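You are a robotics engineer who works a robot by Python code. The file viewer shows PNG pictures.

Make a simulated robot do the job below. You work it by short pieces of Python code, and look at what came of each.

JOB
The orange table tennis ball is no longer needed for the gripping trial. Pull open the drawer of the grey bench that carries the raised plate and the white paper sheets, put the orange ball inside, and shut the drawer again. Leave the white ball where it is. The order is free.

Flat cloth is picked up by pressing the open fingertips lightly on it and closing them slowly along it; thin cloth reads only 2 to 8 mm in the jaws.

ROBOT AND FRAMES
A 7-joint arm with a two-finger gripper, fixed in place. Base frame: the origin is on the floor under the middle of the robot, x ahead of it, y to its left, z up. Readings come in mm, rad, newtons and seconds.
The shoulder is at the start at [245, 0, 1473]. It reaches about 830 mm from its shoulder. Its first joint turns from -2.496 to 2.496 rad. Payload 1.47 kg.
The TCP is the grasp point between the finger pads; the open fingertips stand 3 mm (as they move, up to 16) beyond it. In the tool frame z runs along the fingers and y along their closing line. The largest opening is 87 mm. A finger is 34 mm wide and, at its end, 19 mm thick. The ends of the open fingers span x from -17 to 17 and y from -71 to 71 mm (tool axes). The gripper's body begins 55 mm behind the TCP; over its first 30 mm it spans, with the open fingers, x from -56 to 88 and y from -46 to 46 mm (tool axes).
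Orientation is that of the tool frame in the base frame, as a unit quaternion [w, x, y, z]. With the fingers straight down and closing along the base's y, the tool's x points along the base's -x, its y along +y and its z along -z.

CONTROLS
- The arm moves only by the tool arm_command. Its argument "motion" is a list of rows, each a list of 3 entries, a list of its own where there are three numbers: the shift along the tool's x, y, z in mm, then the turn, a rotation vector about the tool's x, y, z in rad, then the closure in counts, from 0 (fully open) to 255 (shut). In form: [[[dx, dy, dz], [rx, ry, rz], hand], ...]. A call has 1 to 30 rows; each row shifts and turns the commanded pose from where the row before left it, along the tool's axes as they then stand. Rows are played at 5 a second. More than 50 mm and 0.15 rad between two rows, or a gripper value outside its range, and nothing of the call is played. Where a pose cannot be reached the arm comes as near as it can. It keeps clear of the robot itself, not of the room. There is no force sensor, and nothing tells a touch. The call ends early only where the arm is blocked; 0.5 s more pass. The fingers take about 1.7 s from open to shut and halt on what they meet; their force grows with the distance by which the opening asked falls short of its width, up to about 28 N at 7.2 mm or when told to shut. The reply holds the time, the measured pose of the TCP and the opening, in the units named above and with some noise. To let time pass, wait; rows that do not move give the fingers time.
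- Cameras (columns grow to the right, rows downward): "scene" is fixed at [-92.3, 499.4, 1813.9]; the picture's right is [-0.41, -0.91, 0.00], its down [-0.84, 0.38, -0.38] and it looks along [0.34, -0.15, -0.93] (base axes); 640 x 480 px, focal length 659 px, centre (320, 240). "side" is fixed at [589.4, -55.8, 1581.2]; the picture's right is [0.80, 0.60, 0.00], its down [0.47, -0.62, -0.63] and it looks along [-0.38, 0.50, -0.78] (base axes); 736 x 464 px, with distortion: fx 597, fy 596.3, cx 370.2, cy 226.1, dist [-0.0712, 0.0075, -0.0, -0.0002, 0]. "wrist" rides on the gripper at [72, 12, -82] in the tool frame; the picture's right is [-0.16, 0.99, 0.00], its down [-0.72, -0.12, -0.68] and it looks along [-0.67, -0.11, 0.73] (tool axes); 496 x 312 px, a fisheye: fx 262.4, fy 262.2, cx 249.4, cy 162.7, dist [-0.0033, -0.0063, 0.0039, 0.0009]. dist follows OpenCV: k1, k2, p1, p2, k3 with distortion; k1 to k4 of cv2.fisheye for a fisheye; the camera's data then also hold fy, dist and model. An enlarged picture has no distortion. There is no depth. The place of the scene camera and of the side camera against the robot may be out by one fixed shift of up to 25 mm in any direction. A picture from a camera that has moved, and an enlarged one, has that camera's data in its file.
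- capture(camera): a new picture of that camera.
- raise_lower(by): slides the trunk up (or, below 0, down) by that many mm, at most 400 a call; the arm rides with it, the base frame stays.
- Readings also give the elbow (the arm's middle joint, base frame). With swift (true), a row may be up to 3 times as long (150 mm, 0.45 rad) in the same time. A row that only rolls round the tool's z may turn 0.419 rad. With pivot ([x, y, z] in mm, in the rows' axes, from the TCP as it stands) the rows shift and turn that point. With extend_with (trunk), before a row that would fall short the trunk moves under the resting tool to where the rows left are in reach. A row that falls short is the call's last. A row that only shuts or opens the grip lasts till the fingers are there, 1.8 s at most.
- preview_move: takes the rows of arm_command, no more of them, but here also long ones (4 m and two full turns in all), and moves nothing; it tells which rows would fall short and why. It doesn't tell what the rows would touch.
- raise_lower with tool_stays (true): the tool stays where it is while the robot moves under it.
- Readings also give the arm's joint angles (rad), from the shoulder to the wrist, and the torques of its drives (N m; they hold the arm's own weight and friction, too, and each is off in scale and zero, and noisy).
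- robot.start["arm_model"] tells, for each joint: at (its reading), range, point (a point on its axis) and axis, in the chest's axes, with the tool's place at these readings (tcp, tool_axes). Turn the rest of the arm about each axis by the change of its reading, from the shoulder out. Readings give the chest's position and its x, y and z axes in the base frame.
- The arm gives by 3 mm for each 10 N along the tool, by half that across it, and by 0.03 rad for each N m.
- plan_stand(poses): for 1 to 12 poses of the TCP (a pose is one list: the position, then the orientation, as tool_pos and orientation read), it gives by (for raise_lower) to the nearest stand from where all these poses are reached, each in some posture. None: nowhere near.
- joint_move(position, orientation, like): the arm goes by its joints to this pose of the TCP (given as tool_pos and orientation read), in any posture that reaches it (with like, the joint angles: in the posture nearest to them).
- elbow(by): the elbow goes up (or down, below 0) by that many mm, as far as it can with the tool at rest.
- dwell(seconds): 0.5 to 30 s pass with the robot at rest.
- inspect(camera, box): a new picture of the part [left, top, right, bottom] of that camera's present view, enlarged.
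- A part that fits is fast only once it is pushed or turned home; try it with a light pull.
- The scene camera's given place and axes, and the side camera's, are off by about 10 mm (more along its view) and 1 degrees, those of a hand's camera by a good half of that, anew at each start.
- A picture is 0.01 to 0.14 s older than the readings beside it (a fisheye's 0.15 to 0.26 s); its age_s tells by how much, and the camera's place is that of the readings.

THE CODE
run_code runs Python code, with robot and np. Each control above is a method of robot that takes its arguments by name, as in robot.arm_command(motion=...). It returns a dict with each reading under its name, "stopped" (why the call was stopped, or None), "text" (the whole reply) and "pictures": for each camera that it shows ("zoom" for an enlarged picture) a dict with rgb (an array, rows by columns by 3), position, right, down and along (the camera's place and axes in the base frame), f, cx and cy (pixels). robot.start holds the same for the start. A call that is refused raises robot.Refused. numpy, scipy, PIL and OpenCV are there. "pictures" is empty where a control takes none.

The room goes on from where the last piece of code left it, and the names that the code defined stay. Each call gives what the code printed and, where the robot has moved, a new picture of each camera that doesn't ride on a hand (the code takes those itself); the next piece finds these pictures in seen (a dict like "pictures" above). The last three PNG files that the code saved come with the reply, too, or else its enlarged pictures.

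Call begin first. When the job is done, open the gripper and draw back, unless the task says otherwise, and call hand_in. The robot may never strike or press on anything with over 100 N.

Request:
begin()

```text
The code runs in /workdir/runs/start0.
clock: 0.0
tool_pos: [190.0, 371.0, 1035.6]
orientation: [0.001, 0.0, 1.0, 0.0]
grip_width: 86.8
joint angles: [-1.239, 0.175, -0.585, 0.374, -1.129, -0.686, 1.321]
joint torques: [0.43, 7.51, -4.27, 1.39, 0.0, -0.1, -0.03]
elbow: [149.2, 215.5, 1219.9]
trunk travel left (down, up): [-763.0, 477.0]
chest position: [-0.7, 1.2, 1386.7]
chest axes: [[1.0, 0.0, 0.0], [0.0, 1.0, 0.0], [0.0, 0.0, 1.0]]
at 0 s; pictures: scene, side
```

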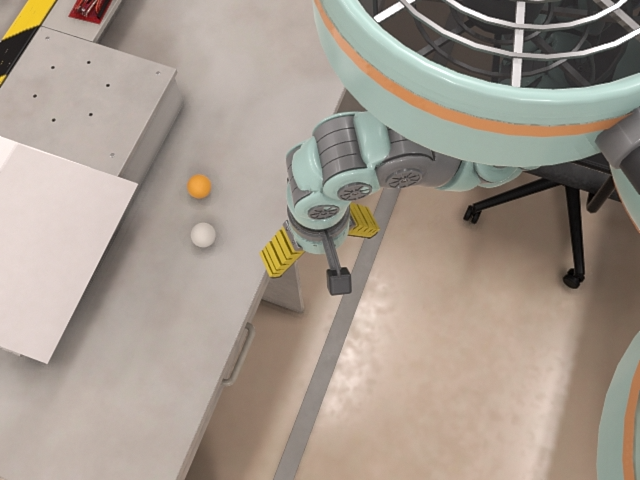

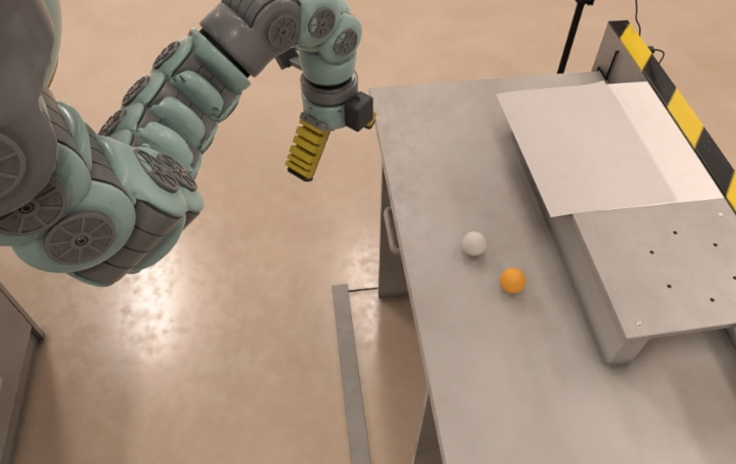

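```python
import pprint
s=robot.start
for k,v in s.items():
    if k not in('pictures',): print(k, v)
for c,p in s['pictures'].items():
    print(c,{k:v for k,v in p.items() if k!='rgb'})
from PIL import Image
r=robot.capture(camera='wrist')
print({k:v for k,v in r['pictures']['wrist'].items() if k!='rgb'})
Image.fromarray(r['pictures']['wrist']['rgb']).resize((992,624)).save('w.png')
r=robot.inspect(camera='scene',box=[160,250,320,410]); Image.fromarray(r['pictures']['zoom']['rgb']).save('z1.png')
print({k:v for k,v in r['pictures']['zoom'].items() if k!='rgb'})
r=robot.inspect(camera='side',box=[330,160,490,320]); Image.fromarray(r['pictures']['zoom']['rgb']).save('z2.png')
```

```text
stopped None
text clock: 0.0
tool_pos: [190.0, 371.0, 1035.6]
orientation: [0.001, 0.0, 1.0, 0.0]
grip_width: 86.8
joint angles: [-1.239, 0.175, -0.585, 0.374, -1.129, -0.686, 1.321]
joint torques: [0.43, 7.51, -4.27, 1.39, 0.0, -0.1, -0.03]
elbow: [149.2, 215.5, 1219.9]
trunk travel left (down, up): [-763.0, 477.0]
chest position: [-0.7, 1.2, 1386.7]
chest axes: [[1.0, 0.0, 0.0], [0.0, 1.0, 0.0], [0.0, 0.0, 1.0]]
clock 0.0
tool_pos [190.0, 371.0, 1035.6]
orientation [0.001, 0.0, 1.0, 0.0]
grip_width 86.8
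joint angles [-1.239, 0.175, -0.585, 0.374, -1.129, -0.686, 1.321]
joint torques [0.43, 7.51, -4.27, 1.39, 0.0, -0.1, -0.03]
elbow [149.2, 215.5, 1219.9]
trunk travel left (down, up) [-763.0, 477.0]
chest position [-0.7, 1.2, 1386.7]
chest axes [[1.0, 0.0, 0.0], [0.0, 1.0, 0.0], [0.0, 0.0, 1.0]]
arm_model {'at': [-1.24006, 0.17383, -0.58486, 0.37298, -1.12975, -0.68661, 1.32209], 'range': [[-2.46091, 2.46091], [-0.41888, 0.64577], [-0.62832, 0.62832], [-0.29671, 0.64577], [-2.86234, 2.86234], [-0.68068, 0.68068], [-3.00197, 3.00197]], 'point': [[245.0, 0.0, 85.0], [252.8, 22.8, -90.4], [242.2, 71.8, -165.1], [150.3, 217.0, -169.0], [160.5, 257.2, -147.0], [189.6, 371.9, -169.9], [189.6, 371.9, -229.9]], 'axis': [[0.0, 0.0, -1.0], [2.8374, -0.9742, 0.0], [-0.5632, -1.6404, -0.9959], [2.073, 1.2269, -3.1933], [0.2174, 0.8556, 0.4698], [2.9077, -0.7385, -0.0003], [-0.0001, 0.0001, -1.0]], 'slides': [False, False, False, False, False, False, False], 'tcp': [189.6, 371.9, -352.3], 'tool_axes': [[-1.0, 0.0, 0.0001], [0.0, 1.0, 0.0001], [-0.0001, 0.0001, -1.0]]}
scene {'position': array([ -92.3,  499.4, 1813.9]), 'right': array([-0.4099, -0.9121,  0.    ]), 'down': array([-0.8446,  0.3796, -0.3774]), 'along': array([ 0.3443, -0.1547, -0.926 ]), 'f': 659.4, 'cx': 320.0, 'cy': 240.0, 'age_s': 0.112}
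wrist {'position': array([ 115.9,  382.8, 1114.9]), 'right': array([1.578e-01, 9.874e-01, 5.000e-04]), 'down': array([ 0.7233, -0.1159,  0.6807]), 'along': array([ 0.6723, -0.107 , -0.7326]), 'f': 262.4, 'cx': 249.4, 'cy': 162.7, 'fy': 262.2, 'dist': array([-0.0033, -0.0063,  0.0039,  0.0009]), 'model': 'fisheye', 'age_s': 0.183}
side {'position': array([ 589.4,  -55.8, 1581.2]), 'right': array([0.7966, 0.6045, 0.    ]), 'down': array([ 0.4689, -0.618 , -0.6311]), 'along': array([-0.3815,  0.5027, -0.7757]), 'f': 597.0, 'cx': 370.2, 'cy': 226.1, 'fy': 596.3, 'dist': array([-0.0712,  0.0075, -0.    , -0.0002,  0.    ]), 'model': 'radial', 'age_s': 0.107}
{'position': array([ 115.9,  382.8, 1114.9]), 'right': array([1.578e-01, 9.874e-01, 5.000e-04]), 'down': array([ 0.7233, -0.1159,  0.6807]), 'along': array([ 0.6723, -0.107 , -0.7326]), 'f': 262.4, 'cx': 249.4, 'cy': 162.7, 'fy': 262.2, 'dist': array([-0.0033, -0.0063,  0.0039,  0.0009]), 'model': 'fisheye', 'age_s': 0.183}
{'position': array([ -92.3,  499.4, 1813.9]), 'right': array([-0.4099, -0.9121,  0.    ]), 'down': array([-0.8446,  0.3796, -0.3774]), 'along': array([ 0.3443, -0.1547, -0.926 ]), 'f': 1978.2, 'cx': 560.0, 'cy': -30.0, 'age_s': 0.112}
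at 0 s; pictures: w.png, z1.png, z2.png
```

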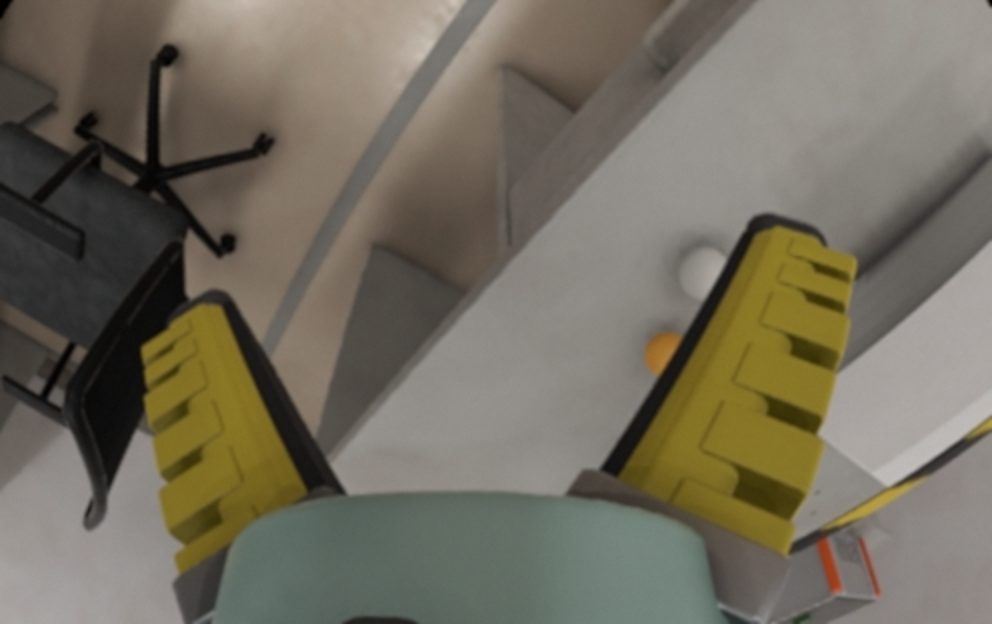

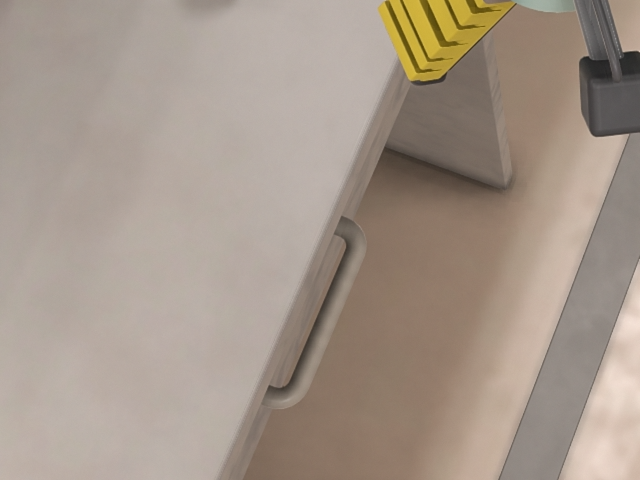

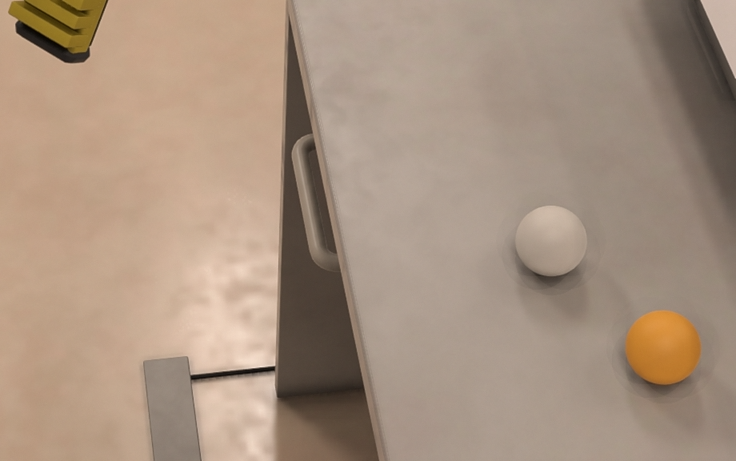

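```python
import cv2
from scipy.spatial.transform import Rotation as Rot
np.set_printoptions(precision=3,suppress=True)
def ray(p,u,v):
    K=np.array([[p['f'],0,p['cx']],[0,p.get('fy',p['f']),p['cy']],[0,0,1.]])
    pt=np.array([[[u,v]]],float)
    m=p.get('model')
    if m=='fisheye': x,y=cv2.fisheye.undistortPoints(pt,K,np.array(p['dist'],float))[0,0]
    elif m=='radial': x,y=cv2.undistortPoints(pt,K,np.array(p['dist'],float))[0,0]
    else: x,y=(u-p['cx'])/p['f'],(v-p['cy'])/p.get('fy',p['f'])
    d=x*np.array(p['right'])+y*np.array(p['down'])+np.array(p['along'])
    return np.array(p['position'],float),d/np.linalg.norm(d)
def proj(p,X):
    X=np.atleast_2d(np.array(X,float))-np.array(p['position'])
    c=np.stack([X@np.array(p['right']),X@np.array(p['down']),X@np.array(p['along'])],1)
    K=np.array([[p['f'],0,p['cx']],[0,p.get('fy',p['f']),p['cy']],[0,0,1.]])
    m=p.get('model')
    if m=='fisheye': return cv2.fisheye.projectPoints(c[None],np.zeros(3),np.zeros(3),K,np.array(p['dist'],float))[0][0]
    return cv2.projectPoints(c,np.zeros(3),np.zeros(3),K,np.array(p['dist'],float) if m=='radial' else np.zeros(5))[0][:,0]
def tri(rays):
    A=np.zeros((3,3));b=np.zeros(3)
    for o,d in rays:
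        M=np.eye(3)-np.outer(d,d);A+=M;b+=M@o
    X=np.linalg.solve(A,b)
    return X,[round(float(np.linalg.norm(np.cross(X-o,d))),1) for o,d in rays]
def onz(r,z):
    o,d=r; return o+d*(z-o[2])/d[2]
S=s['pictures']['scene'];D=s['pictures']['side'];W=s['pictures']['wrist']
print('orange',tri([ray(S,199.5,186.5),ray(D,513,280.5)]))
print('white',tri([ray(S,203,235),ray(D,474,243.5)]))
print('orange+w',tri([ray(S,199.5,186.5),ray(D,513,280.5),ray(W,334,177)]))
print('white+w',tri([ray(S,203,235),ray(D,474,243.5),ray(W,353,136)]))
print('plate corner',tri([ray(S,177,69),ray(D,627,339)]))
print('paper corner',tri([ray(S,137,183),ray(D,551,216)]))
print('paper corner',tri([ray(S,48,363),ray(D,497,94)]))
print('handle a',tri([ray(S,251,327),ray(D,393,250)]))
print('handle b',tri([ray(S,230,384),ray(D,386,210)]))
for z in (800,820,840,860):
  print(z,[onz(ray(S,*q),z) for q in [(345,90),(260,280),(180,478)]],[onz(ray(D,*q),z) for q in [(370,89),(441,462)]])
```

```text
orange (array([452.681, 481.028, 819.534]), [3.9, 3.9])
white (array([367.318, 506.736, 819.035]), [4.1, 4.1])
orange+w (array([452.447, 480.509, 814.798]), [2.2, 6.5, 4.7])
white+w (array([366.698, 506.116, 814.396]), [2.2, 6.7, 4.9])
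plate corner (array([632.241, 438.631, 895.349]), [1.1, 1.1])
paper corner (array([456.452, 568.399, 894.219]), [2.2, 2.2])
paper corner (array([242.803, 775.166, 889.977]), [6.3, 6.3])
handle a (array([223.564, 490.992, 703.253]), [2.8, 2.8])
handle b (array([151.13 , 562.403, 697.499]), [6.4, 6.4])
800 [array([536.313, 166.765, 800.   ]), array([260.695, 447.386, 800.   ]), array([ 28.429, 667.358, 800.   ])] [array([-18.122, 744.098, 800.   ]), array([514.944, 193.174, 800.   ])]
820 [array([523.913, 173.326, 820.   ]), array([253.732, 448.412, 820.   ]), array([ 26.048, 664.045, 820.   ])] [array([ -2.569, 723.62 , 820.   ]), array([516.85, 186.8 , 820.  ])]
840 [array([511.513, 179.888, 840.   ]), array([246.769, 449.438, 840.   ]), array([ 23.666, 660.732, 840.   ])] [array([ 12.985, 703.141, 840.   ]), array([518.756, 180.426, 840.   ])]
860 [array([499.114, 186.449, 860.   ]), array([239.806, 450.464, 860.   ]), array([ 21.285, 657.419, 860.   ])] [array([ 28.538, 682.662, 860.   ]), array([520.662, 174.052, 860.   ])]
at 0 s; pictures: none, as the robot has not moved
```

```python
def q2R(q): return Rot.from_quat([q[1],q[2],q[3],q[0]]).as_matrix()
def R2q(R):
    q=Rot.from_matrix(R).as_quat(); return [float(q[3]),float(q[0]),float(q[1]),float(q[2])]
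st=dict(s); hand=0
def upd(r):
    global st
    for k in ('tool_pos','orientation','grip_width','joint angles','joint torques','elbow','chest position','trunk travel left (down, up)','clock'):
        if k in r: st[k]=r[k]
    return r
def pose(): return np.array(st['tool_pos'],float),q2R(st['orientation'])
def show():
    p,R=pose(); print('pos',p,'x',R[:,0],'y',R[:,1],'z',R[:,2],'grip',st['grip_width'],'\n q',st['joint angles'],'tau',st['joint torques'],'elbow',st['elbow'],'chest',st['chest position'],'t',st['clock'])
def mkrows(p0,R0,p1,R1,h,step=30,rstep=0.1):
    rv=Rot.from_matrix(R0.T@R1).as_rotvec()
    n=max(1,int(np.ceil(max(np.linalg.norm(p1-p0)/step,np.linalg.norm(rv)/rstep))))
    rows=[];R=R0.copy()
    for i in range(n):
        rows.append([(R.T@(p1-p0)/n).tolist(),(rv/n).tolist(),int(h)])
        R=R@Rot.from_rotvec(rv/n).as_matrix()
    return rows
def go(p1,R1=None,h=None,step=30,rstep=0.1,verbose=True,**kw):
    global hand
    if h is not None: hand=h
    p0,R0=pose()
    if R1 is None: R1=R0
    rows=mkrows(p0,R0,np.array(p1,float),R1,hand,step,rstep)
    for i in range(0,len(rows),30):
        r=upd(robot.arm_command(motion=rows[i:i+30],**kw))
        if r['stopped']: print('STOPPED',r['text']); break
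    if verbose: show()
    return r
def prev(p1,R1=None,step=30,rstep=0.12):
    p0,R0=pose()
    if R1 is None: R1=R0
    r=robot.preview_move(motion=mkrows(p0,R0,np.array(p1,float),R1,hand,step,rstep)); print(r['text']); return r
def cap(name='w.png',cam='wrist',sc=2):
    r=upd(robot.capture(camera=cam)); p=r['pictures'][cam]
    im=Image.fromarray(p['rgb']); im.resize((im.width*sc,im.height*sc),Image.LANCZOS).save(name); return p
def zoom(cam,box,name):
    r=robot.inspect(camera=cam,box=box); p=r['pictures']['zoom']; Image.fromarray(p['rgb']).save(name); return p
N=np.array([1,1,0])/2**.5; T=np.array([1,-1,0])/2**.5; Z=np.array([0,0,1.])
def Rzy(z,y):
    z=np.array(z,float);z/=np.linalg.norm(z);y=np.array(y,float);y=y-z*(y@z);y/=np.linalg.norm(y)
    return np.stack([np.cross(y,z),y,z],1)
H=np.array([187,527,700.])
for tilt in (0,20,35,50):
  for sg in (1,-1):
    a=np.radians(tilt)
    R=Rzy(N*np.cos(a)-Z*np.sin(a),sg*Z)
    poses=[list(H-N*d)+R2q(R) for d in (0,100,200,280)]
    print(tilt,sg,robot.plan_stand(poses=poses)['text'])
Rd=Rzy(-Z,-T)
print(Rd)
print(robot.plan_stand(poses=[[452,481,815]+R2q(Rd),[452,481,900]+R2q(Rd),[170,500,900]+R2q(Rd),[170,500,700]+R2q(Rd)])['text'])
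prev([60,380,900],Rd)
```

```text
0 1 by: None
0 -1 by: None
20 1 by: None
20 -1 by: None
35 1 by: None
35 -1 by: None
50 1 by: None
50 -1 by: -300.0
[[-0.707 -0.707 -0.   ]
 [-0.707  0.707 -0.   ]
 [ 0.     0.    -1.   ]]
by: None
every row is in reach
at 0 s; pictures: scene, side
```

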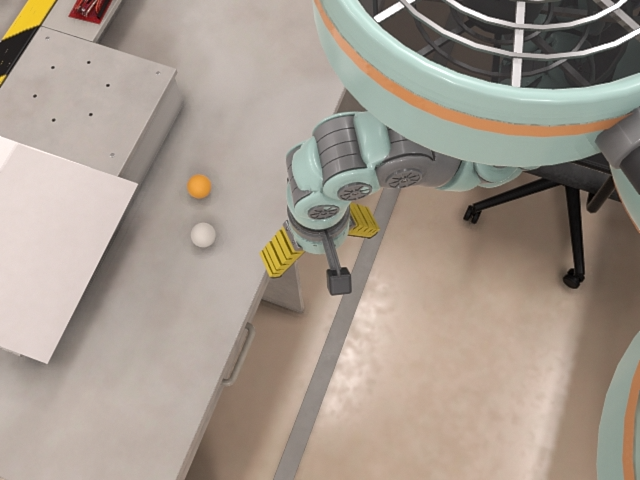

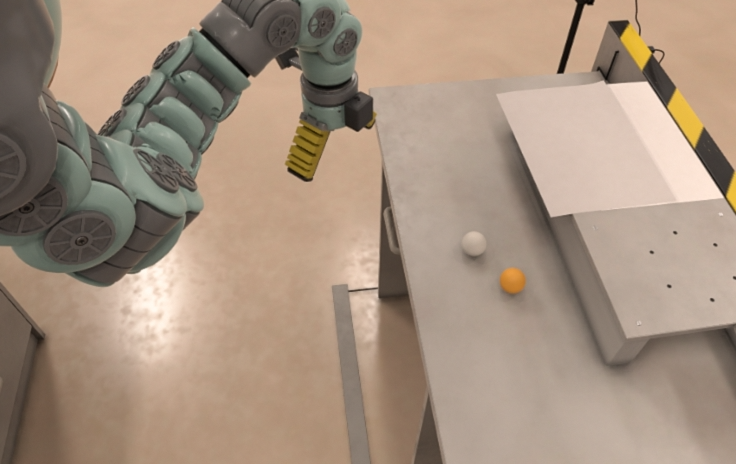

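```python
r=go([60,380,900],Rd)
W1=cap('w.png')
```

```text
pos [ 57.1 381.  900.4] x [-0.707 -0.707  0.002] y [-0.707  0.707  0.001] z [-0.002 -0.001 -1.   ] grip 86.8 
 q [-1.443, 0.333, -0.347, 0.03, -0.37, -0.419, 1.391] tau [0.55, 8.14, -3.17, 2.35, -0.06, -0.14, -0.03] elbow [142.0, 262.2, 1187.7] chest [-0.6, 1.3, 1386.7] t 2.1
at 2 s; pictures: scene, side, w.png
```

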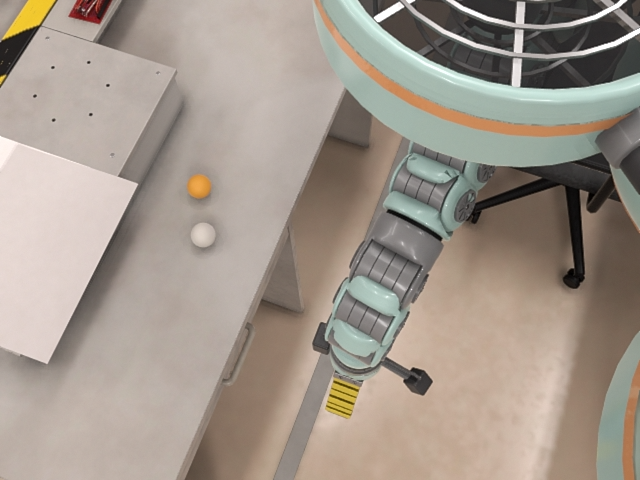

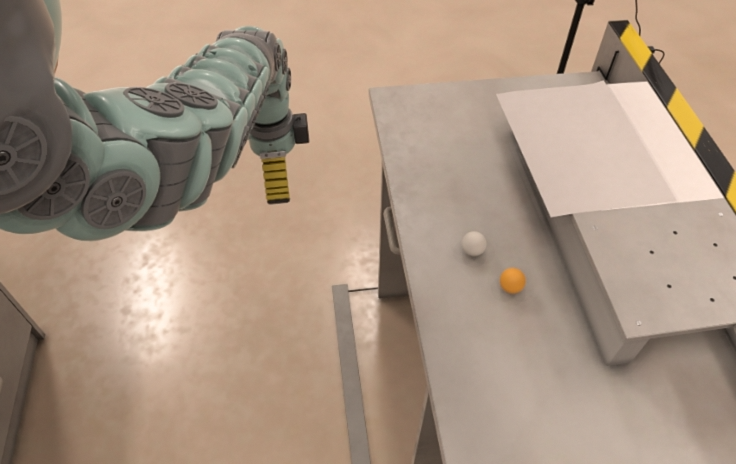

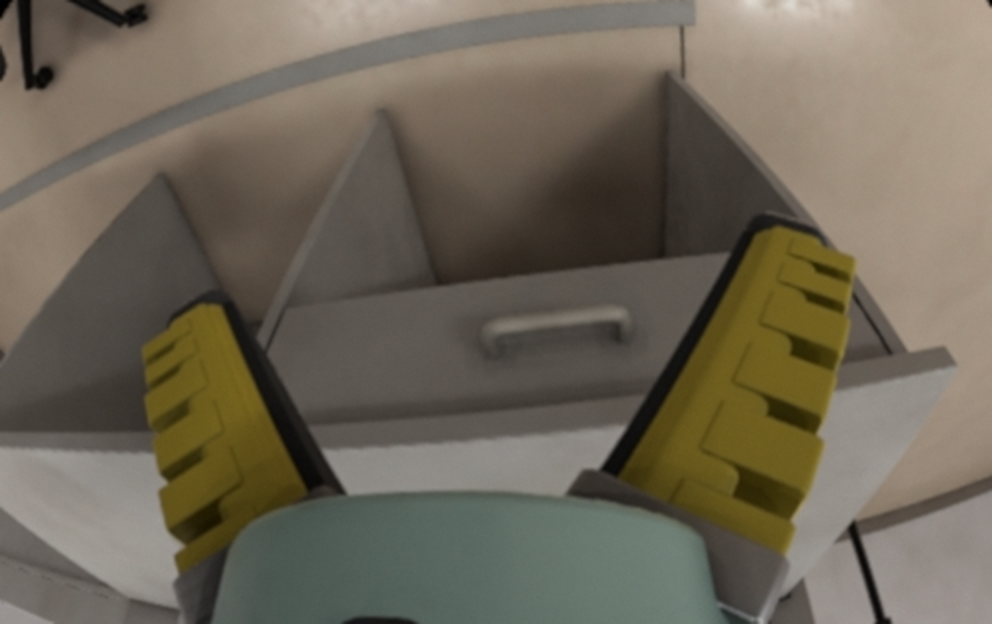

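```python
Z1=zoom('wrist',[200,110,360,230],'z1.png')
print({k:v for k,v in Z1.items() if k!='rgb'})
r=upd(robot.raise_lower(by=-150)); show()
W2=cap('w.png')
Z2=zoom('wrist',[180,150,380,260],'z2.png')
```

```text
{'position': array([ -1.2, 336.7, 981.1]), 'right': array([-0.588,  0.809,  0.001]), 'down': array([0.595, 0.431, 0.678]), 'along': array([ 0.548,  0.399, -0.735]), 'f': 757.5, 'cx': 147.6, 'cy': 224.1, 'age_s': 0.18}
pos [ 58.6 380.8 750.3] x [-0.708 -0.706  0.001] y [-0.706  0.708  0.003] z [-0.003  0.001 -1.   ] grip 86.8 
 q [-1.443, 0.333, -0.347, 0.028, -0.37, -0.415, 1.391] tau [0.27, 8.48, -3.29, 2.44, 0.03, -0.13, 0.0] elbow [141.8, 262.7, 1036.9] chest [1.5, 0.0, 1238.0] t 5.3
at 5 s; pictures: scene, side, z1.png, w.png, z2.png
```

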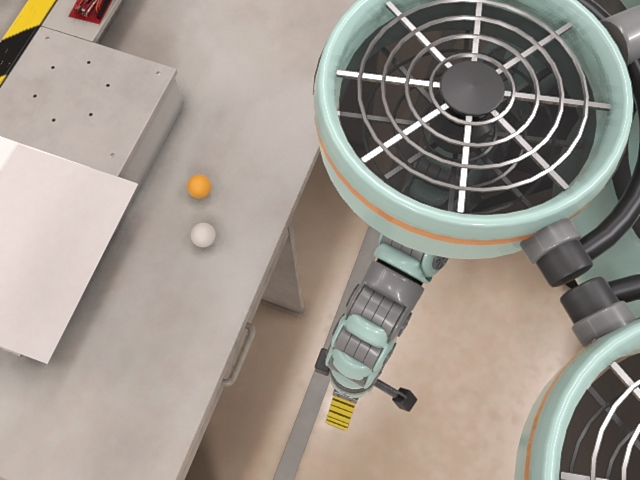

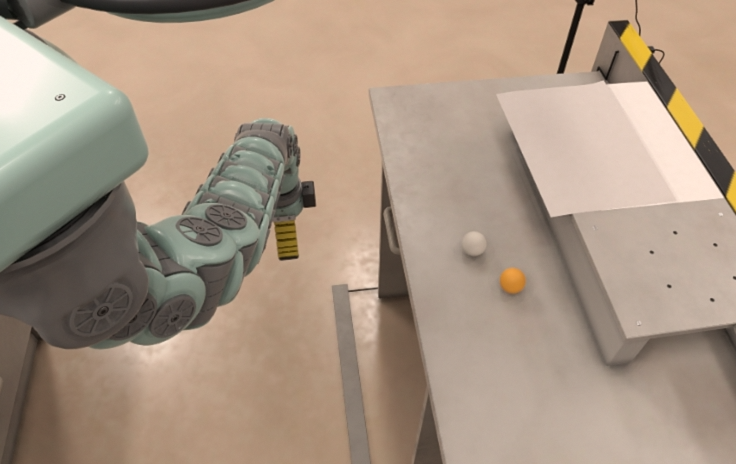

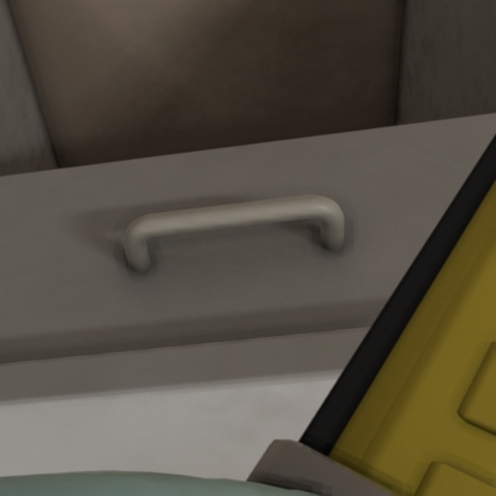

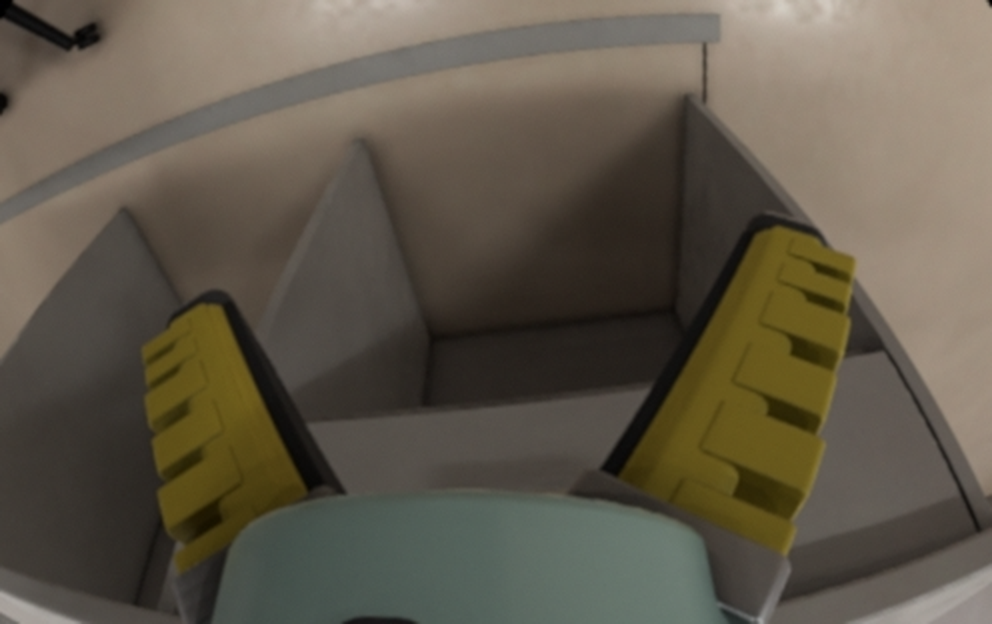

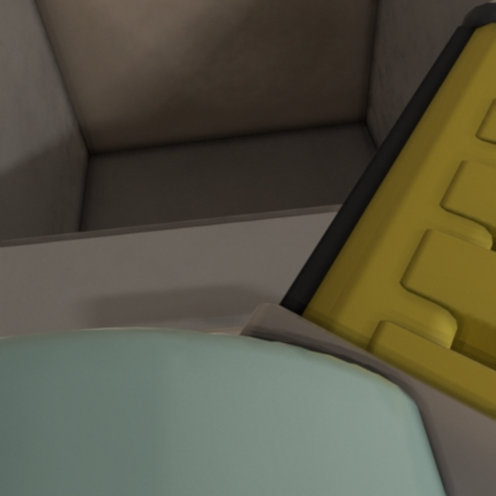

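```python
from scipy.optimize import least_squares
AM=s['arm_model']
q0=np.array(AM['at']);PT=np.array(AM['point']);AX=np.array(AM['axis']);RG=np.array(AM['range'])
def fk(q,pts=False):
    R=np.eye(3);t=np.zeros(3);P=[]
    for i in range(7):
        P.append(R@PT[i]+t)
        Ri=Rot.from_rotvec(AX[i]*(q[i]-q0[i])).as_matrix()
        ti=PT[i]-Ri@PT[i]
        t=R@ti+t;R=R@Ri
    p=R@np.array(AM['tcp'])+t;Rt=R@np.array(AM['tool_axes']).T
    return (p,Rt,np.array(P)) if pts else (p,Rt)
p,R=fk(np.array(st['joint angles']));print(p+st['chest position'],R,pose())
def ik(p,R,cz,qi,w=0.0):
    def f(q):
        a,B=fk(q)
        return np.r_[a+[0,0,cz]-p,200*Rot.from_matrix(B.T@R).as_rotvec(),0.5*(q-qi)]
    o=least_squares(f,np.clip(qi,RG[:,0]+1e-3,RG[:,1]-1e-3),bounds=(RG[:,0],RG[:,1]),max_nfev=60)
    return o.x,np.linalg.norm(o.fun[:6])
a=np.radians(30)
R30=Rzy(N*np.sin(a)-Z*np.cos(a),-T)
prev([85,420,750],R30)
```

```text
[ 95.887 342.446 817.882] [[-0.707 -0.707 -0.004]
 [-0.707  0.707 -0.001]
 [ 0.004  0.001 -1.   ]] (array([ 58.6, 380.8, 750.3]), array([[-0.708, -0.706, -0.003],
       [-0.706,  0.708,  0.001],
       [ 0.001,  0.003, -1.   ]]))
every row is in reach
at 5 s; pictures: scene, side
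```

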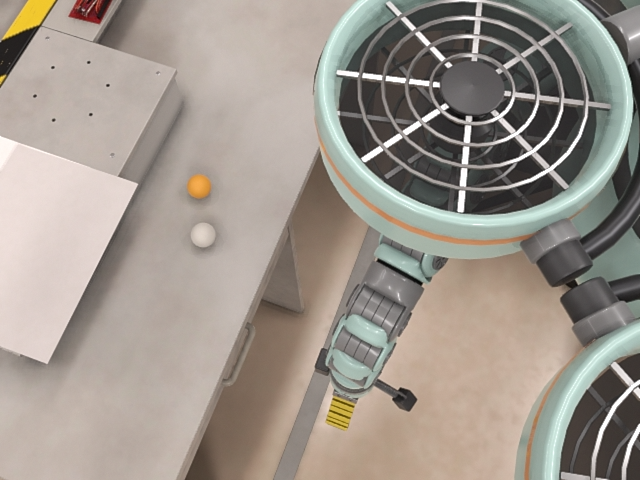

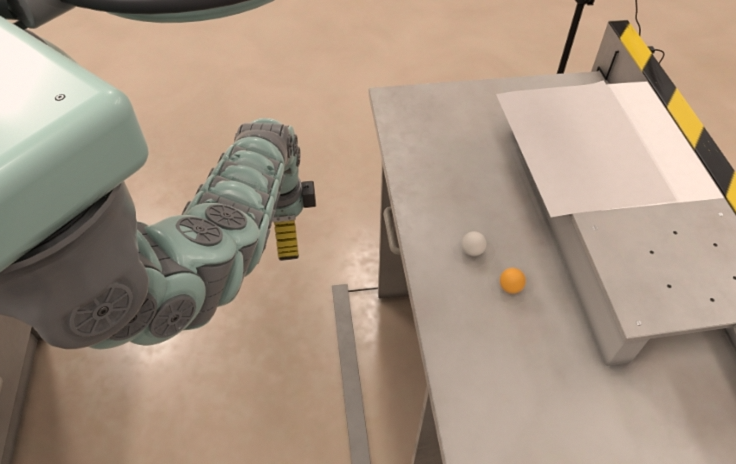

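```python
r=go([85,420,750],R30)
W3=cap('w.png')
u,v=proj(W3,H)[0];print(u,v)
Z3=zoom('wrist',[int(u-90),int(v-70),int(u+90),int(v+70)],'z2.png')
```

```text
pos [ 85.1 420.  751.4] x [-0.611 -0.614 -0.5  ] y [-0.707  0.707 -0.005] z [ 0.357  0.351 -0.866] grip 86.8 
 q [-1.763, 0.319, -0.255, 0.033, -0.873, -0.401, 1.744] tau [0.28, 9.25, -2.43, 2.53, -0.84, -0.18, 0.01] elbow [95.6, 235.3, 1017.2] chest [1.5, 0.1, 1238.0] t 7.0
268.9979043933924 155.2003659973478
at 7 s; pictures: scene, side, w.png, z2.png
```

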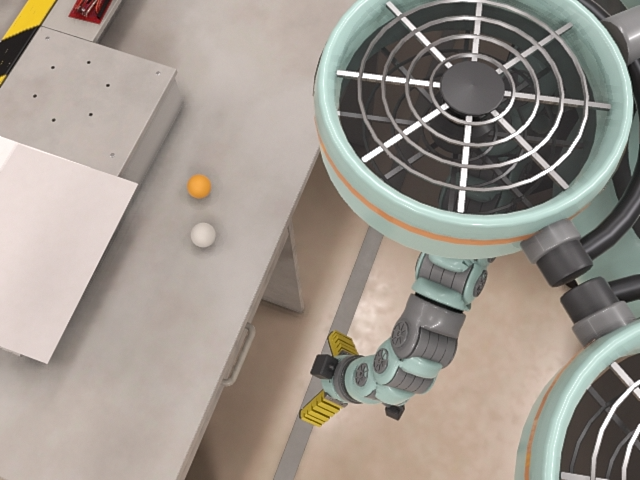

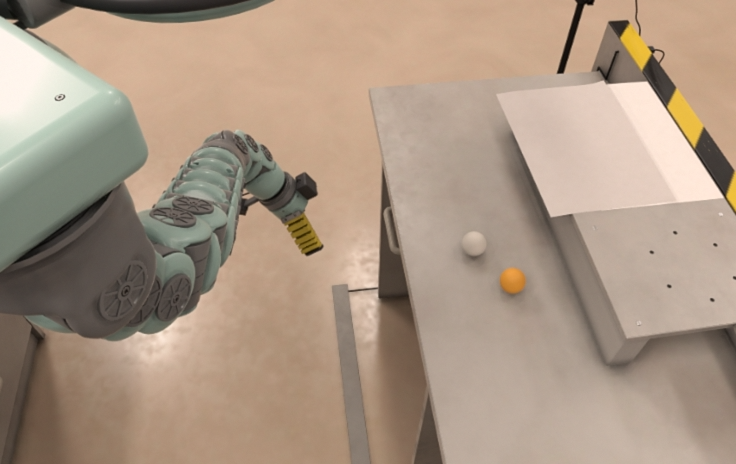

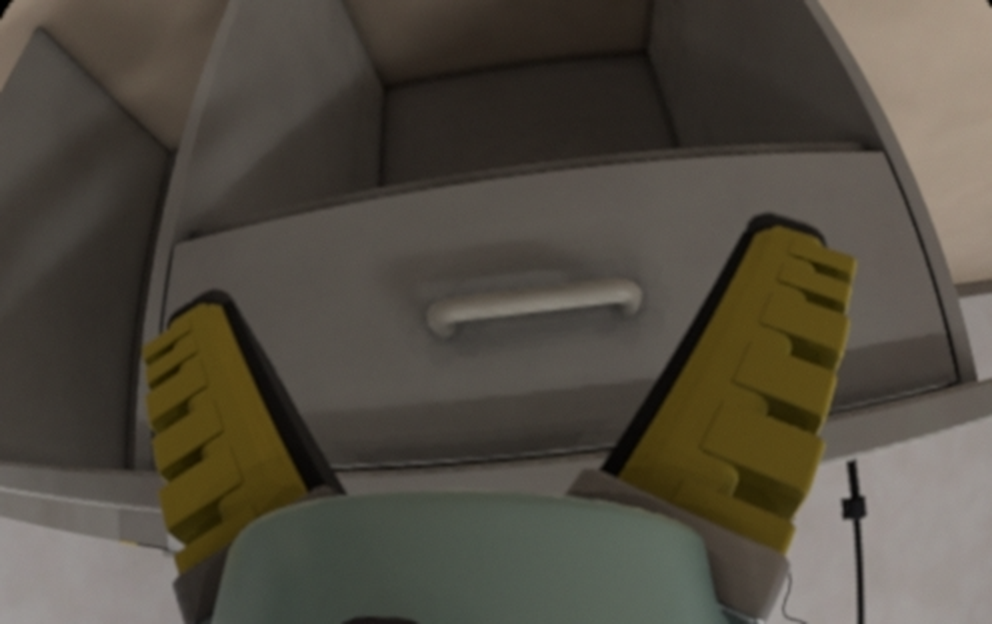

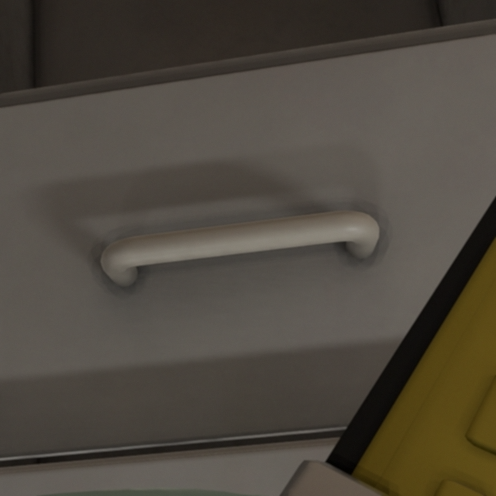

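```python
def bf(X): X=np.array(X); return np.array([X@T,X@N,X[2]])
def onplane(r,n,c):
    o,d=r; return o+d*(c-o@n)/(d@n)
for nm,a,b in [('footL',(139,260),(123,274)),('footR',(332,239),(360,245)),('barL',(150,225),(135,252)),('barR',(315,206),(345,225))]:
    X,e=tri([ray(Z1,*a),ray(Z3,*b)]);print(nm,X,bf(X),e)
for nm,a,b in [('front low L',(288,308),(175,245))]:
    X,e=tri([ray(W1,a[0]/2-.25,a[1]/2-.25),ray(W3,b[0]/2-.25,b[1]/2-.25)]);print(nm,X,bf(X),e)
for nm,a,b in [('front low R',(884,351),(884,152)),('front top R',(978,530),(957,383))]:
    X,e=tri([ray(W2,a[0]/2-.25,a[1]/2-.25),ray(W3,b[0]/2-.25,b[1]/2-.25)]);print(nm,X,bf(X),e)
X,e=tri([ray(W1,955/2,365/2),ray(D,370,89)]);print('corner',X,bf(X),e)
for z in (790,800):
  print(z,[bf(onz(ray(W1,q[0]/2,q[1]/2),z)) for q in [(10,446),(340,446),(600,424),(955,365)]])
  print(z,[bf(onz(ray(S,*q),z)) for q in [(343,90),(258,280),(178,478)]],[bf(onz(ray(D,*q),z)) for q in [(372,89),(444,462)]])
```

```text
footL [232.551 500.51  699.622] [-189.475  518.353  699.622] [0.7, 0.7]
footR [163.455 573.42  697.718] [-289.889  521.049  697.718] [1.3, 1.3]
barL [209.453 491.355 698.48 ] [-199.335  495.546  698.48 ] [0.3, 0.3]
barR [152.554 551.001 696.736] [-281.745  497.489  696.736] [1.1, 1.1]
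front low L [375.957 355.076 612.239] [ 14.765 516.919 612.239] [0.5, 0.5]
front low R [ 14.873 686.207 621.886] [-474.704  495.738  621.886] [0.8, 0.8]
front top R [ 13.562 667.87  772.123] [-462.666  481.845  772.123] [1.4, 1.4]
corner [-29.809 759.959 783.275] [-558.45   516.294  783.275] [1.1, 1.1]
790 [array([341.578, 504.29 , 790.   ]), array([-89.279, 503.409, 790.   ]), array([-260.416,  503.195,  790.   ]), array([-545.544,  505.805,  790.   ])]
790 [array([266.701, 502.671, 790.   ]), array([-130.348,  505.848,  790.   ]), array([-453.159,  496.743,  790.   ])] [array([-551.138,  519.268,  790.   ]), array([225.157, 506.175, 790.   ])]
800 [array([311.2  , 490.315, 800.   ]), array([-97.11 , 489.481, 800.   ]), array([-259.291,  489.278,  800.   ]), array([-529.499,  491.751,  800.   ])]
800 [array([260.01 , 500.573, 800.   ]), array([-133.161,  503.719,  800.   ]), array([-452.819,  494.703,  800.   ])] [array([-538.406,  517.474,  800.   ]), array([228.078, 504.546, 800.   ])]
at 7 s; pictures: none, as the robot has not moved
```

```python
def fb(t,n,z): return T*t+N*n+Z*z
H=fb(-240,496,698)
def Rg(tilt,yaw,sg):
    a=np.radians(tilt);b=np.radians(yaw)
    hdir=N*np.cos(b)-T*np.sin(b)
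    z=hdir*np.cos(a)-Z*np.sin(a)
    y=np.cross(z,T); y*=np.sign(y[2])*sg
    return Rzy(z,y)
import time
t0=time.time()
for tilt in (0,15,30,45):
  for yaw in (0,15,30):
    out=[]
    for sg in (1,-1):
      R=Rg(tilt,yaw,sg)
      out.append([robot.plan_stand(poses=[list(H-N*d)+R2q(R) for d in ds])['text'][4:] for ds in ((0,),(0,110,220))])
    print(tilt,yaw,out,round(time.time()-t0))
```

```text
0 0 [['-400.0', 'None'], ['-400.0', 'None']] 0
0 15 [['-300.0', '-300.0'], ['-300.0', '-300.0']] 1
0 30 [['-300.0', '-300.0'], ['-300.0', '-300.0']] 1
15 0 [['-300.0', 'None'], ['-300.0', 'None']] 1
15 15 [['-300.0', '-300.0'], ['-300.0', '-200.0']] 1
15 30 [['-300.0', '-200.0'], ['-300.0', '-200.0']] 2
30 0 [['-300.0', '-200.0'], ['-300.0', '-200.0']] 2
30 15 [['-300.0', '-200.0'], ['-300.0', '-200.0']] 2
30 30 [['-200.0', '-200.0'], ['-200.0', '-200.0']] 2
45 0 [['-300.0', '-200.0'], ['-300.0', '-200.0']] 3
45 15 [['-200.0', '-200.0'], ['-200.0', '-200.0']] 3
45 30 [['-200.0', '-200.0'], ['-200.0', '-200.0']] 3
at 7 s; pictures: scene, side
```

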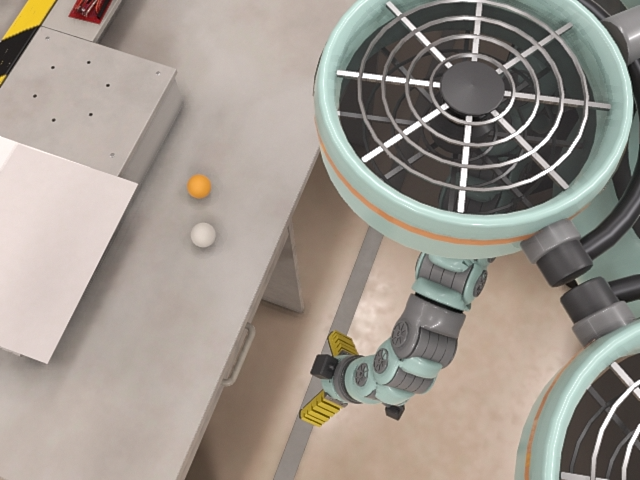

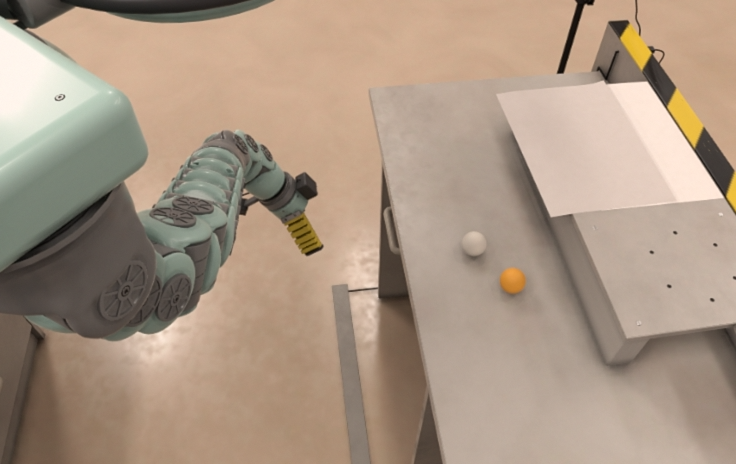

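```python
for nm,q in [('chair hub',(150,178)),('back top near',(70,410)),('back top far',(92,525)),('back low',(183,240)),('arm a',(80,245)),('arm b',(5,190)),('arm far',(10,380))]:
    r_=ray(W,q[0]/2,q[1]/2); print(nm,[onz(r_,z).round() for z in (80,480,700,850,950)])
print(onz(ray(S,572,185),80))
p=zoom('scene',[440,120,640,320],'z1.png')
p=zoom('side',[0,230,230,464],'z2.png')
```

```text
chair hub [array([ 431., -549.,   80.]), array([ 309., -189.,  480.]), array([242.,   9., 700.]), array([197., 144., 850.]), array([166., 234., 950.])]
back top near [array([ 1272., -1739.,    80.]), array([ 825., -919.,  480.]), array([ 579., -468.,  700.]), array([ 412., -160.,  850.]), array([300.,  45., 950.])]
back top far [array([ 2518., -2921.,    80.]), array([ 1590., -1644.,   480.]), array([1079., -942.,  700.]), array([ 731., -463.,  850.]), array([ 499., -144.,  950.])]
back low [array([ 628., -545.,   80.]), array([ 430., -187.,  480.]), array([321.,  11., 700.]), array([247., 145., 850.]), array([198., 235., 950.])]
arm a [array([ 548., -943.,   80.]), array([ 381., -430.,  480.]), array([ 289., -149.,  700.]), array([226.,  43., 850.]), array([185., 172., 950.])]
arm b [array([  281., -1148.,    80.]), array([ 217., -556.,  480.]), array([ 182., -231.,  700.]), array([158.,  -9., 850.]), array([142., 139., 950.])]
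arm far [array([ 1049., -2039.,    80.]), array([  688., -1103.,   480.]), array([ 490., -588.,  700.]), array([ 355., -237.,  850.]), array([265.,  -3., 950.])]
[ 407.985 -537.495   80.   ]
at 7 s; pictures: z1.png, z2.png
```

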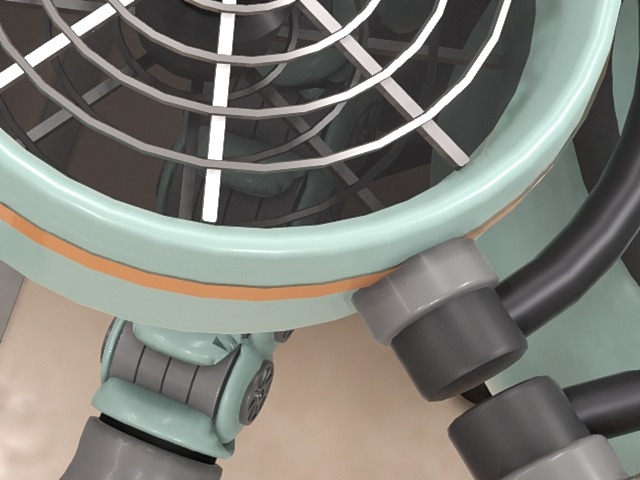

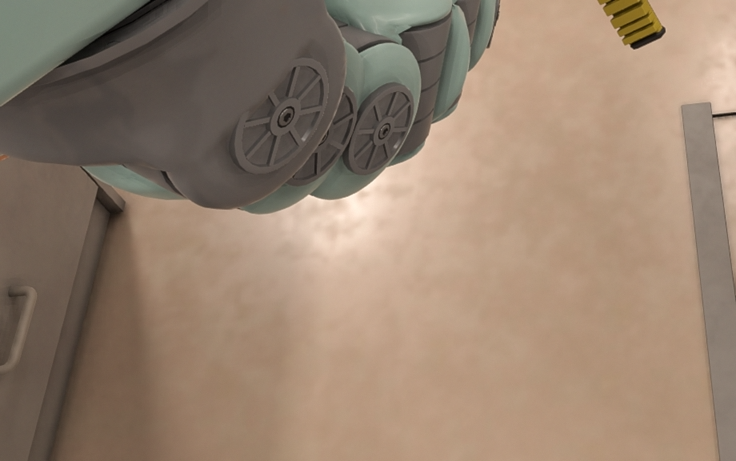

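```python
DATA=[([-1.239,0.175,-0.585,0.374,-1.129,-0.686,1.321],np.array([190,371,1035.6])-[-0.7,1.2,1386.7],np.array([149.2,215.5,1219.9])-[-0.7,1.2,1386.7]),
([-1.443,0.333,-0.347,0.03,-0.37,-0.419,1.391],np.array([57.1,381,900.4])-[-0.6,1.3,1386.7],np.array([142,262.2,1187.7])-[-0.6,1.3,1386.7]),
([-1.763,0.319,-0.255,0.033,-0.873,-0.401,1.744],np.array([85.1,420,751.4])-[1.5,.1,1238],np.array([95.6,235.3,1017.2])-[1.5,.1,1238])]
# zero-pose axes
Rr=np.eye(3);AX0=[]
for i in range(7):
    a=Rr.T@AX[i];AX0.append(a);Rr=Rr@Rot.from_rotvec(a*q0[i]).as_matrix()
AX0=np.array(AX0);print(AX0);RT0=Rr.T@np.array(AM['tool_axes']).T;print(RT0)
NH=[1,3,2,4,1,3,1]
U=np.round(AX0/np.array(NH)[:,None]);print(U)
def fk2(q,par):
    # par: lengths before each joint(2..7), spacing(2,3,4,6), tool
    pre=[0,par[0],par[1],par[2],par[3],par[4],par[5]];sp=[0,par[6],par[7],par[8],0,par[9],0]
    R=np.eye(3);p=np.array([245,0,85.]);P=[];M=[]
    for i in range(7):
        p=p-R[:,2]*pre[i];Ri=Rot.from_rotvec(U[i]*q[i]).as_matrix();h=[]
        for k in range(NH[i]):
            if k: p=p-R[:,2]*sp[i]
            h.append(p);R=R@Ri
        P+=h;M.append(np.mean(h,0))
    p=p-R[:,2]*par[10]
    return p,R@np.round(RT0),np.array(P+[p]),np.array(M)
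def res(par):
    o=[]
    p,R,P,M=fk2(q0,par);o+=list((M-PT).ravel())+list(p-AM['tcp'])
    for q,tp,el in DATA:
        p,R,P,M=fk2(q,par);o+=list(p-tp)+list(M[3]-el)
    return np.array(o)
o=least_squares(res,np.full(11,60.));PAR=o.x;print(PAR,o.fun.reshape(-1,3).round(0))
```

```text
[[ 0.     0.    -1.   ]
 [ 0.    -3.     0.   ]
 [-2.    -0.     0.   ]
 [ 0.    -4.     0.001]
 [ 0.    -0.    -1.   ]
 [-0.    -3.     0.   ]
 [ 0.    -0.    -1.   ]]
[[-1. -0.  0.]
 [-0.  1. -0.]
 [-0. -0. -1.]]
[[ 0.  0. -1.]
 [ 0. -1.  0.]
 [-1. -0.  0.]
 [ 0. -1.  0.]
 [ 0. -0. -1.]
 [-0. -1.  0.]
 [ 0. -0. -1.]]
[ 34.875  26.646  41.727   3.202  52.999  48.378  94.343  29.48   67.807
  36.377 125.028] [[  0.   0.   0.]
 [ -1.  -2.  49.]
 [ 17.  -5.  -0.]
 [ 21. -37. -20.]
 [-18.  18. -24.]
 [-28. -21.  10.]
 [-21.   5.   0.]
 [-21.   5.  -3.]
 [-21.   9.  -2.]
 [ 22. -33. -21.]
 [  6.  16.   3.]
 [ 31. -20.   1.]
 [ -9.   7.   1.]
 [ 30. -18.   6.]]
at 7 s; pictures: none, as the robot has not moved
```

```python
def fk2(q,par):
    pre=[0,par[0],par[1],par[2],par[3],par[4],par[5]];sp=[0,par[6],par[7],par[8],0,par[9],0]
    R=np.eye(3);p=np.array([245,0,85.]);P=[];M=[]
    for i in range(7):
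        p=p-R[:,2]*pre[i];Ri=Rot.from_rotvec(U[i]*q[i]).as_matrix();h=[]
        for k in range(NH[i]):
            if k: p=p-R[:,2]*sp[i]
            h.append(p);R=R@Ri
        P+=h;M.append(h[-1])
    p=p-R[:,2]*par[10]
    return p,R@np.round(RT0),np.array(P+[p]),np.array(M)
o=least_squares(res,np.full(11,60.));PAR=o.x;print(PAR,o.fun.reshape(-1,3).round(0))
```

```text
[ 81.968  46.485  48.976  48.115  47.241  60.047  48.199  47.098  45.918
  47.181 122.237] [[ 0.  0.  0.]
 [ 0.  1.  1.]
 [ 0.  0.  1.]
 [-0. -1.  0.]
 [-0. -0.  1.]
 [-0. -1.  0.]
 [-0. -1. -0.]
 [-0. -1.  0.]
 [-0.  3.  1.]
 [ 1.  2. -1.]
 [ 2.  0. -1.]
 [-0.  1. -1.]
 [ 0. -0.  0.]
 [ 1. -2.  0.]]
at 7 s; pictures: none, as the robot has not moved
```

```python
QM=RG.mean(1);QH=(RG[:,1]-RG[:,0])/2
def ik2(p,R,cz,qi,wc=3.0):
    def f(q):
        a,B,_,_=fk2(q,PAR)
        return np.r_[a+[0,0,cz]-p,200*Rot.from_matrix(B.T@R).as_rotvec(),wc*((q-QM)/QH)**3]
    o=least_squares(f,np.clip(qi,RG[:,0]+1e-3,RG[:,1]-1e-3),bounds=(RG[:,0],RG[:,1]),max_nfev=40)
    return o.x,np.linalg.norm(o.fun[:6])
qn=np.array(st['joint angles'])
for tilt,yaw in ((10,15),(20,0),(20,10),(20,20),(30,0),(30,10)):
  for cz in (950,1000,1050):
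    q=qn.copy();q[6]=0.2;out=[]
    for d in (0,110,220,270):
        q,e=ik2(H-N*d,Rg(tilt,yaw,1),cz,q)
        el=bf(fk2(q,PAR)[3][3]+[0,0,cz]).round()
        out.append((round(e),round(float(np.max(np.abs(q-QM)/QH)),2),el.tolist()))
    print(tilt,yaw,cz,out,q)
```

```text
10 15 950 [(0, 0.92, [-49.0, 214.0, 702.0]), (0, 0.94, [-36.0, 132.0, 700.0]), (0, 0.99, [-24.0, 67.0, 711.0]), (2, 1.0, [-24.0, 45.0, 712.0])] [-2.461  0.192 -0.304  0.282 -1.922 -0.565  3.002]
10 15 1000 [(0, 1.0, [-41.0, 222.0, 731.0]), (1, 1.0, [-27.0, 150.0, 721.0]), (12, 1.0, [-17.0, 84.0, 731.0]), (24, 1.0, [-11.0, 53.0, 745.0])] [-2.461  0.165 -0.285  0.289 -1.837 -0.542  3.002]
10 15 1050 [(21, 1.0, [-27.0, 230.0, 766.0]), (22, 1.0, [-14.0, 161.0, 758.0]), (35, 1.0, [-5.0, 93.0, 767.0]), (46, 1.0, [-0.0, 63.0, 780.0])] [-2.461  0.143 -0.26   0.293 -1.732 -0.518  3.002]
20 0 950 [(0, 0.94, [-93.0, 229.0, 745.0]), (0, 0.96, [-84.0, 147.0, 741.0]), (0, 1.0, [-78.0, 79.0, 746.0]), (10, 1.0, [-72.0, 50.0, 751.0])] [-2.461  0.278 -0.262  0.236 -1.639 -0.674  3.002]
20 0 1000 [(1, 1.0, [-89.0, 233.0, 772.0]), (1, 1.0, [-79.0, 157.0, 760.0]), (16, 1.0, [-64.0, 86.0, 767.0]), (29, 1.0, [-55.0, 57.0, 777.0])] [-2.461  0.239 -0.251  0.255 -1.588 -0.643  3.002]
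20 0 1050 [(21, 1.0, [-73.0, 236.0, 802.0]), (23, 1.0, [-62.0, 163.0, 791.0]), (38, 1.0, [-48.0, 94.0, 797.0]), (50, 1.0, [-41.0, 66.0, 807.0])] [-2.461  0.207 -0.232  0.268 -1.507 -0.612  3.002]
20 10 950 [(0, 0.88, [-70.0, 220.0, 729.0]), (0, 0.91, [-58.0, 135.0, 727.0]), (0, 0.97, [-46.0, 69.0, 736.0]), (0, 1.0, [-45.0, 45.0, 741.0])] [-2.349  0.227 -0.374  0.264 -1.851 -0.607  3.002]
20 10 1000 [(0, 0.95, [-62.0, 225.0, 757.0]), (0, 0.98, [-50.0, 142.0, 754.0]), (3, 1.0, [-41.0, 84.0, 750.0]), (16, 1.0, [-34.0, 54.0, 763.0])] [-2.461  0.201 -0.275  0.286 -1.671 -0.589  3.002]
20 10 1050 [(7, 1.0, [-52.0, 235.0, 786.0]), (10, 1.0, [-39.0, 161.0, 776.0]), (25, 1.0, [-27.0, 94.0, 783.0]), (37, 1.0, [-21.0, 64.0, 795.0])] [-2.461  0.173 -0.25   0.294 -1.572 -0.56   3.002]
20 20 950 [(0, 0.81, [-50.0, 214.0, 720.0]), (0, 0.85, [-35.0, 128.0, 718.0]), (0, 0.93, [-17.0, 62.0, 725.0]), (0, 0.97, [-13.0, 38.0, 732.0])] [-2.344  0.165 -0.434  0.329 -1.977 -0.513  2.912]
20 20 1000 [(0, 0.88, [-39.0, 219.0, 747.0]), (0, 0.92, [-25.0, 136.0, 744.0]), (0, 1.0, [-11.0, 71.0, 753.0]), (5, 1.0, [-8.0, 52.0, 750.0])] [-2.461  0.157 -0.3    0.323 -1.741 -0.523  3.002]
20 20 1050 [(0, 0.98, [-32.0, 229.0, 777.0]), (0, 1.0, [-17.0, 149.0, 771.0]), (14, 1.0, [-3.0, 96.0, 770.0]), (25, 1.0, [2.0, 64.0, 783.0])] [-2.461  0.134 -0.265  0.326 -1.619 -0.5    3.002]
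30 0 950 [(0, 0.9, [-98.0, 240.0, 766.0]), (0, 0.91, [-90.0, 154.0, 760.0]), (0, 0.97, [-81.0, 85.0, 768.0]), (2, 1.0, [-78.0, 57.0, 771.0])] [-2.325  0.288 -0.348  0.241 -1.604 -0.681  3.002]
30 0 1000 [(0, 0.95, [-92.0, 243.0, 793.0]), (0, 0.97, [-83.0, 159.0, 786.0]), (1, 1.0, [-77.0, 92.0, 780.0]), (15, 1.0, [-67.0, 62.0, 789.0])] [-2.461  0.254 -0.235  0.268 -1.438 -0.659  3.002]
30 0 1050 [(3, 1.0, [-89.0, 247.0, 822.0]), (5, 1.0, [-76.0, 170.0, 805.0]), (22, 1.0, [-60.0, 101.0, 807.0]), (35, 1.0, [-52.0, 71.0, 816.0])] [-2.461  0.219 -0.216  0.282 -1.358 -0.627  3.002]
30 10 950 [(0, 0.84, [-79.0, 230.0, 752.0]), (0, 0.87, [-69.0, 142.0, 747.0]), (0, 0.93, [-54.0, 72.0, 755.0]), (0, 0.97, [-50.0, 48.0, 762.0])] [-2.269  0.232 -0.438  0.287 -1.798 -0.611  2.925]
30 10 1000 [(0, 0.89, [-70.0, 234.0, 778.0]), (0, 0.92, [-59.0, 147.0, 773.0]), (0, 0.99, [-47.0, 80.0, 781.0]), (3, 1.0, [-46.0, 57.0, 775.0])] [-2.461  0.218 -0.264  0.299 -1.524 -0.61   3.002]
30 10 1050 [(0, 0.96, [-64.0, 241.0, 807.0]), (0, 0.99, [-52.0, 156.0, 802.0]), (10, 1.0, [-39.0, 99.0, 793.0]), (23, 1.0, [-32.0, 68.0, 804.0])] [-2.461  0.185 -0.237  0.309 -1.425 -0.579  3.002]
at 7 s; pictures: none, as the robot has not moved
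```

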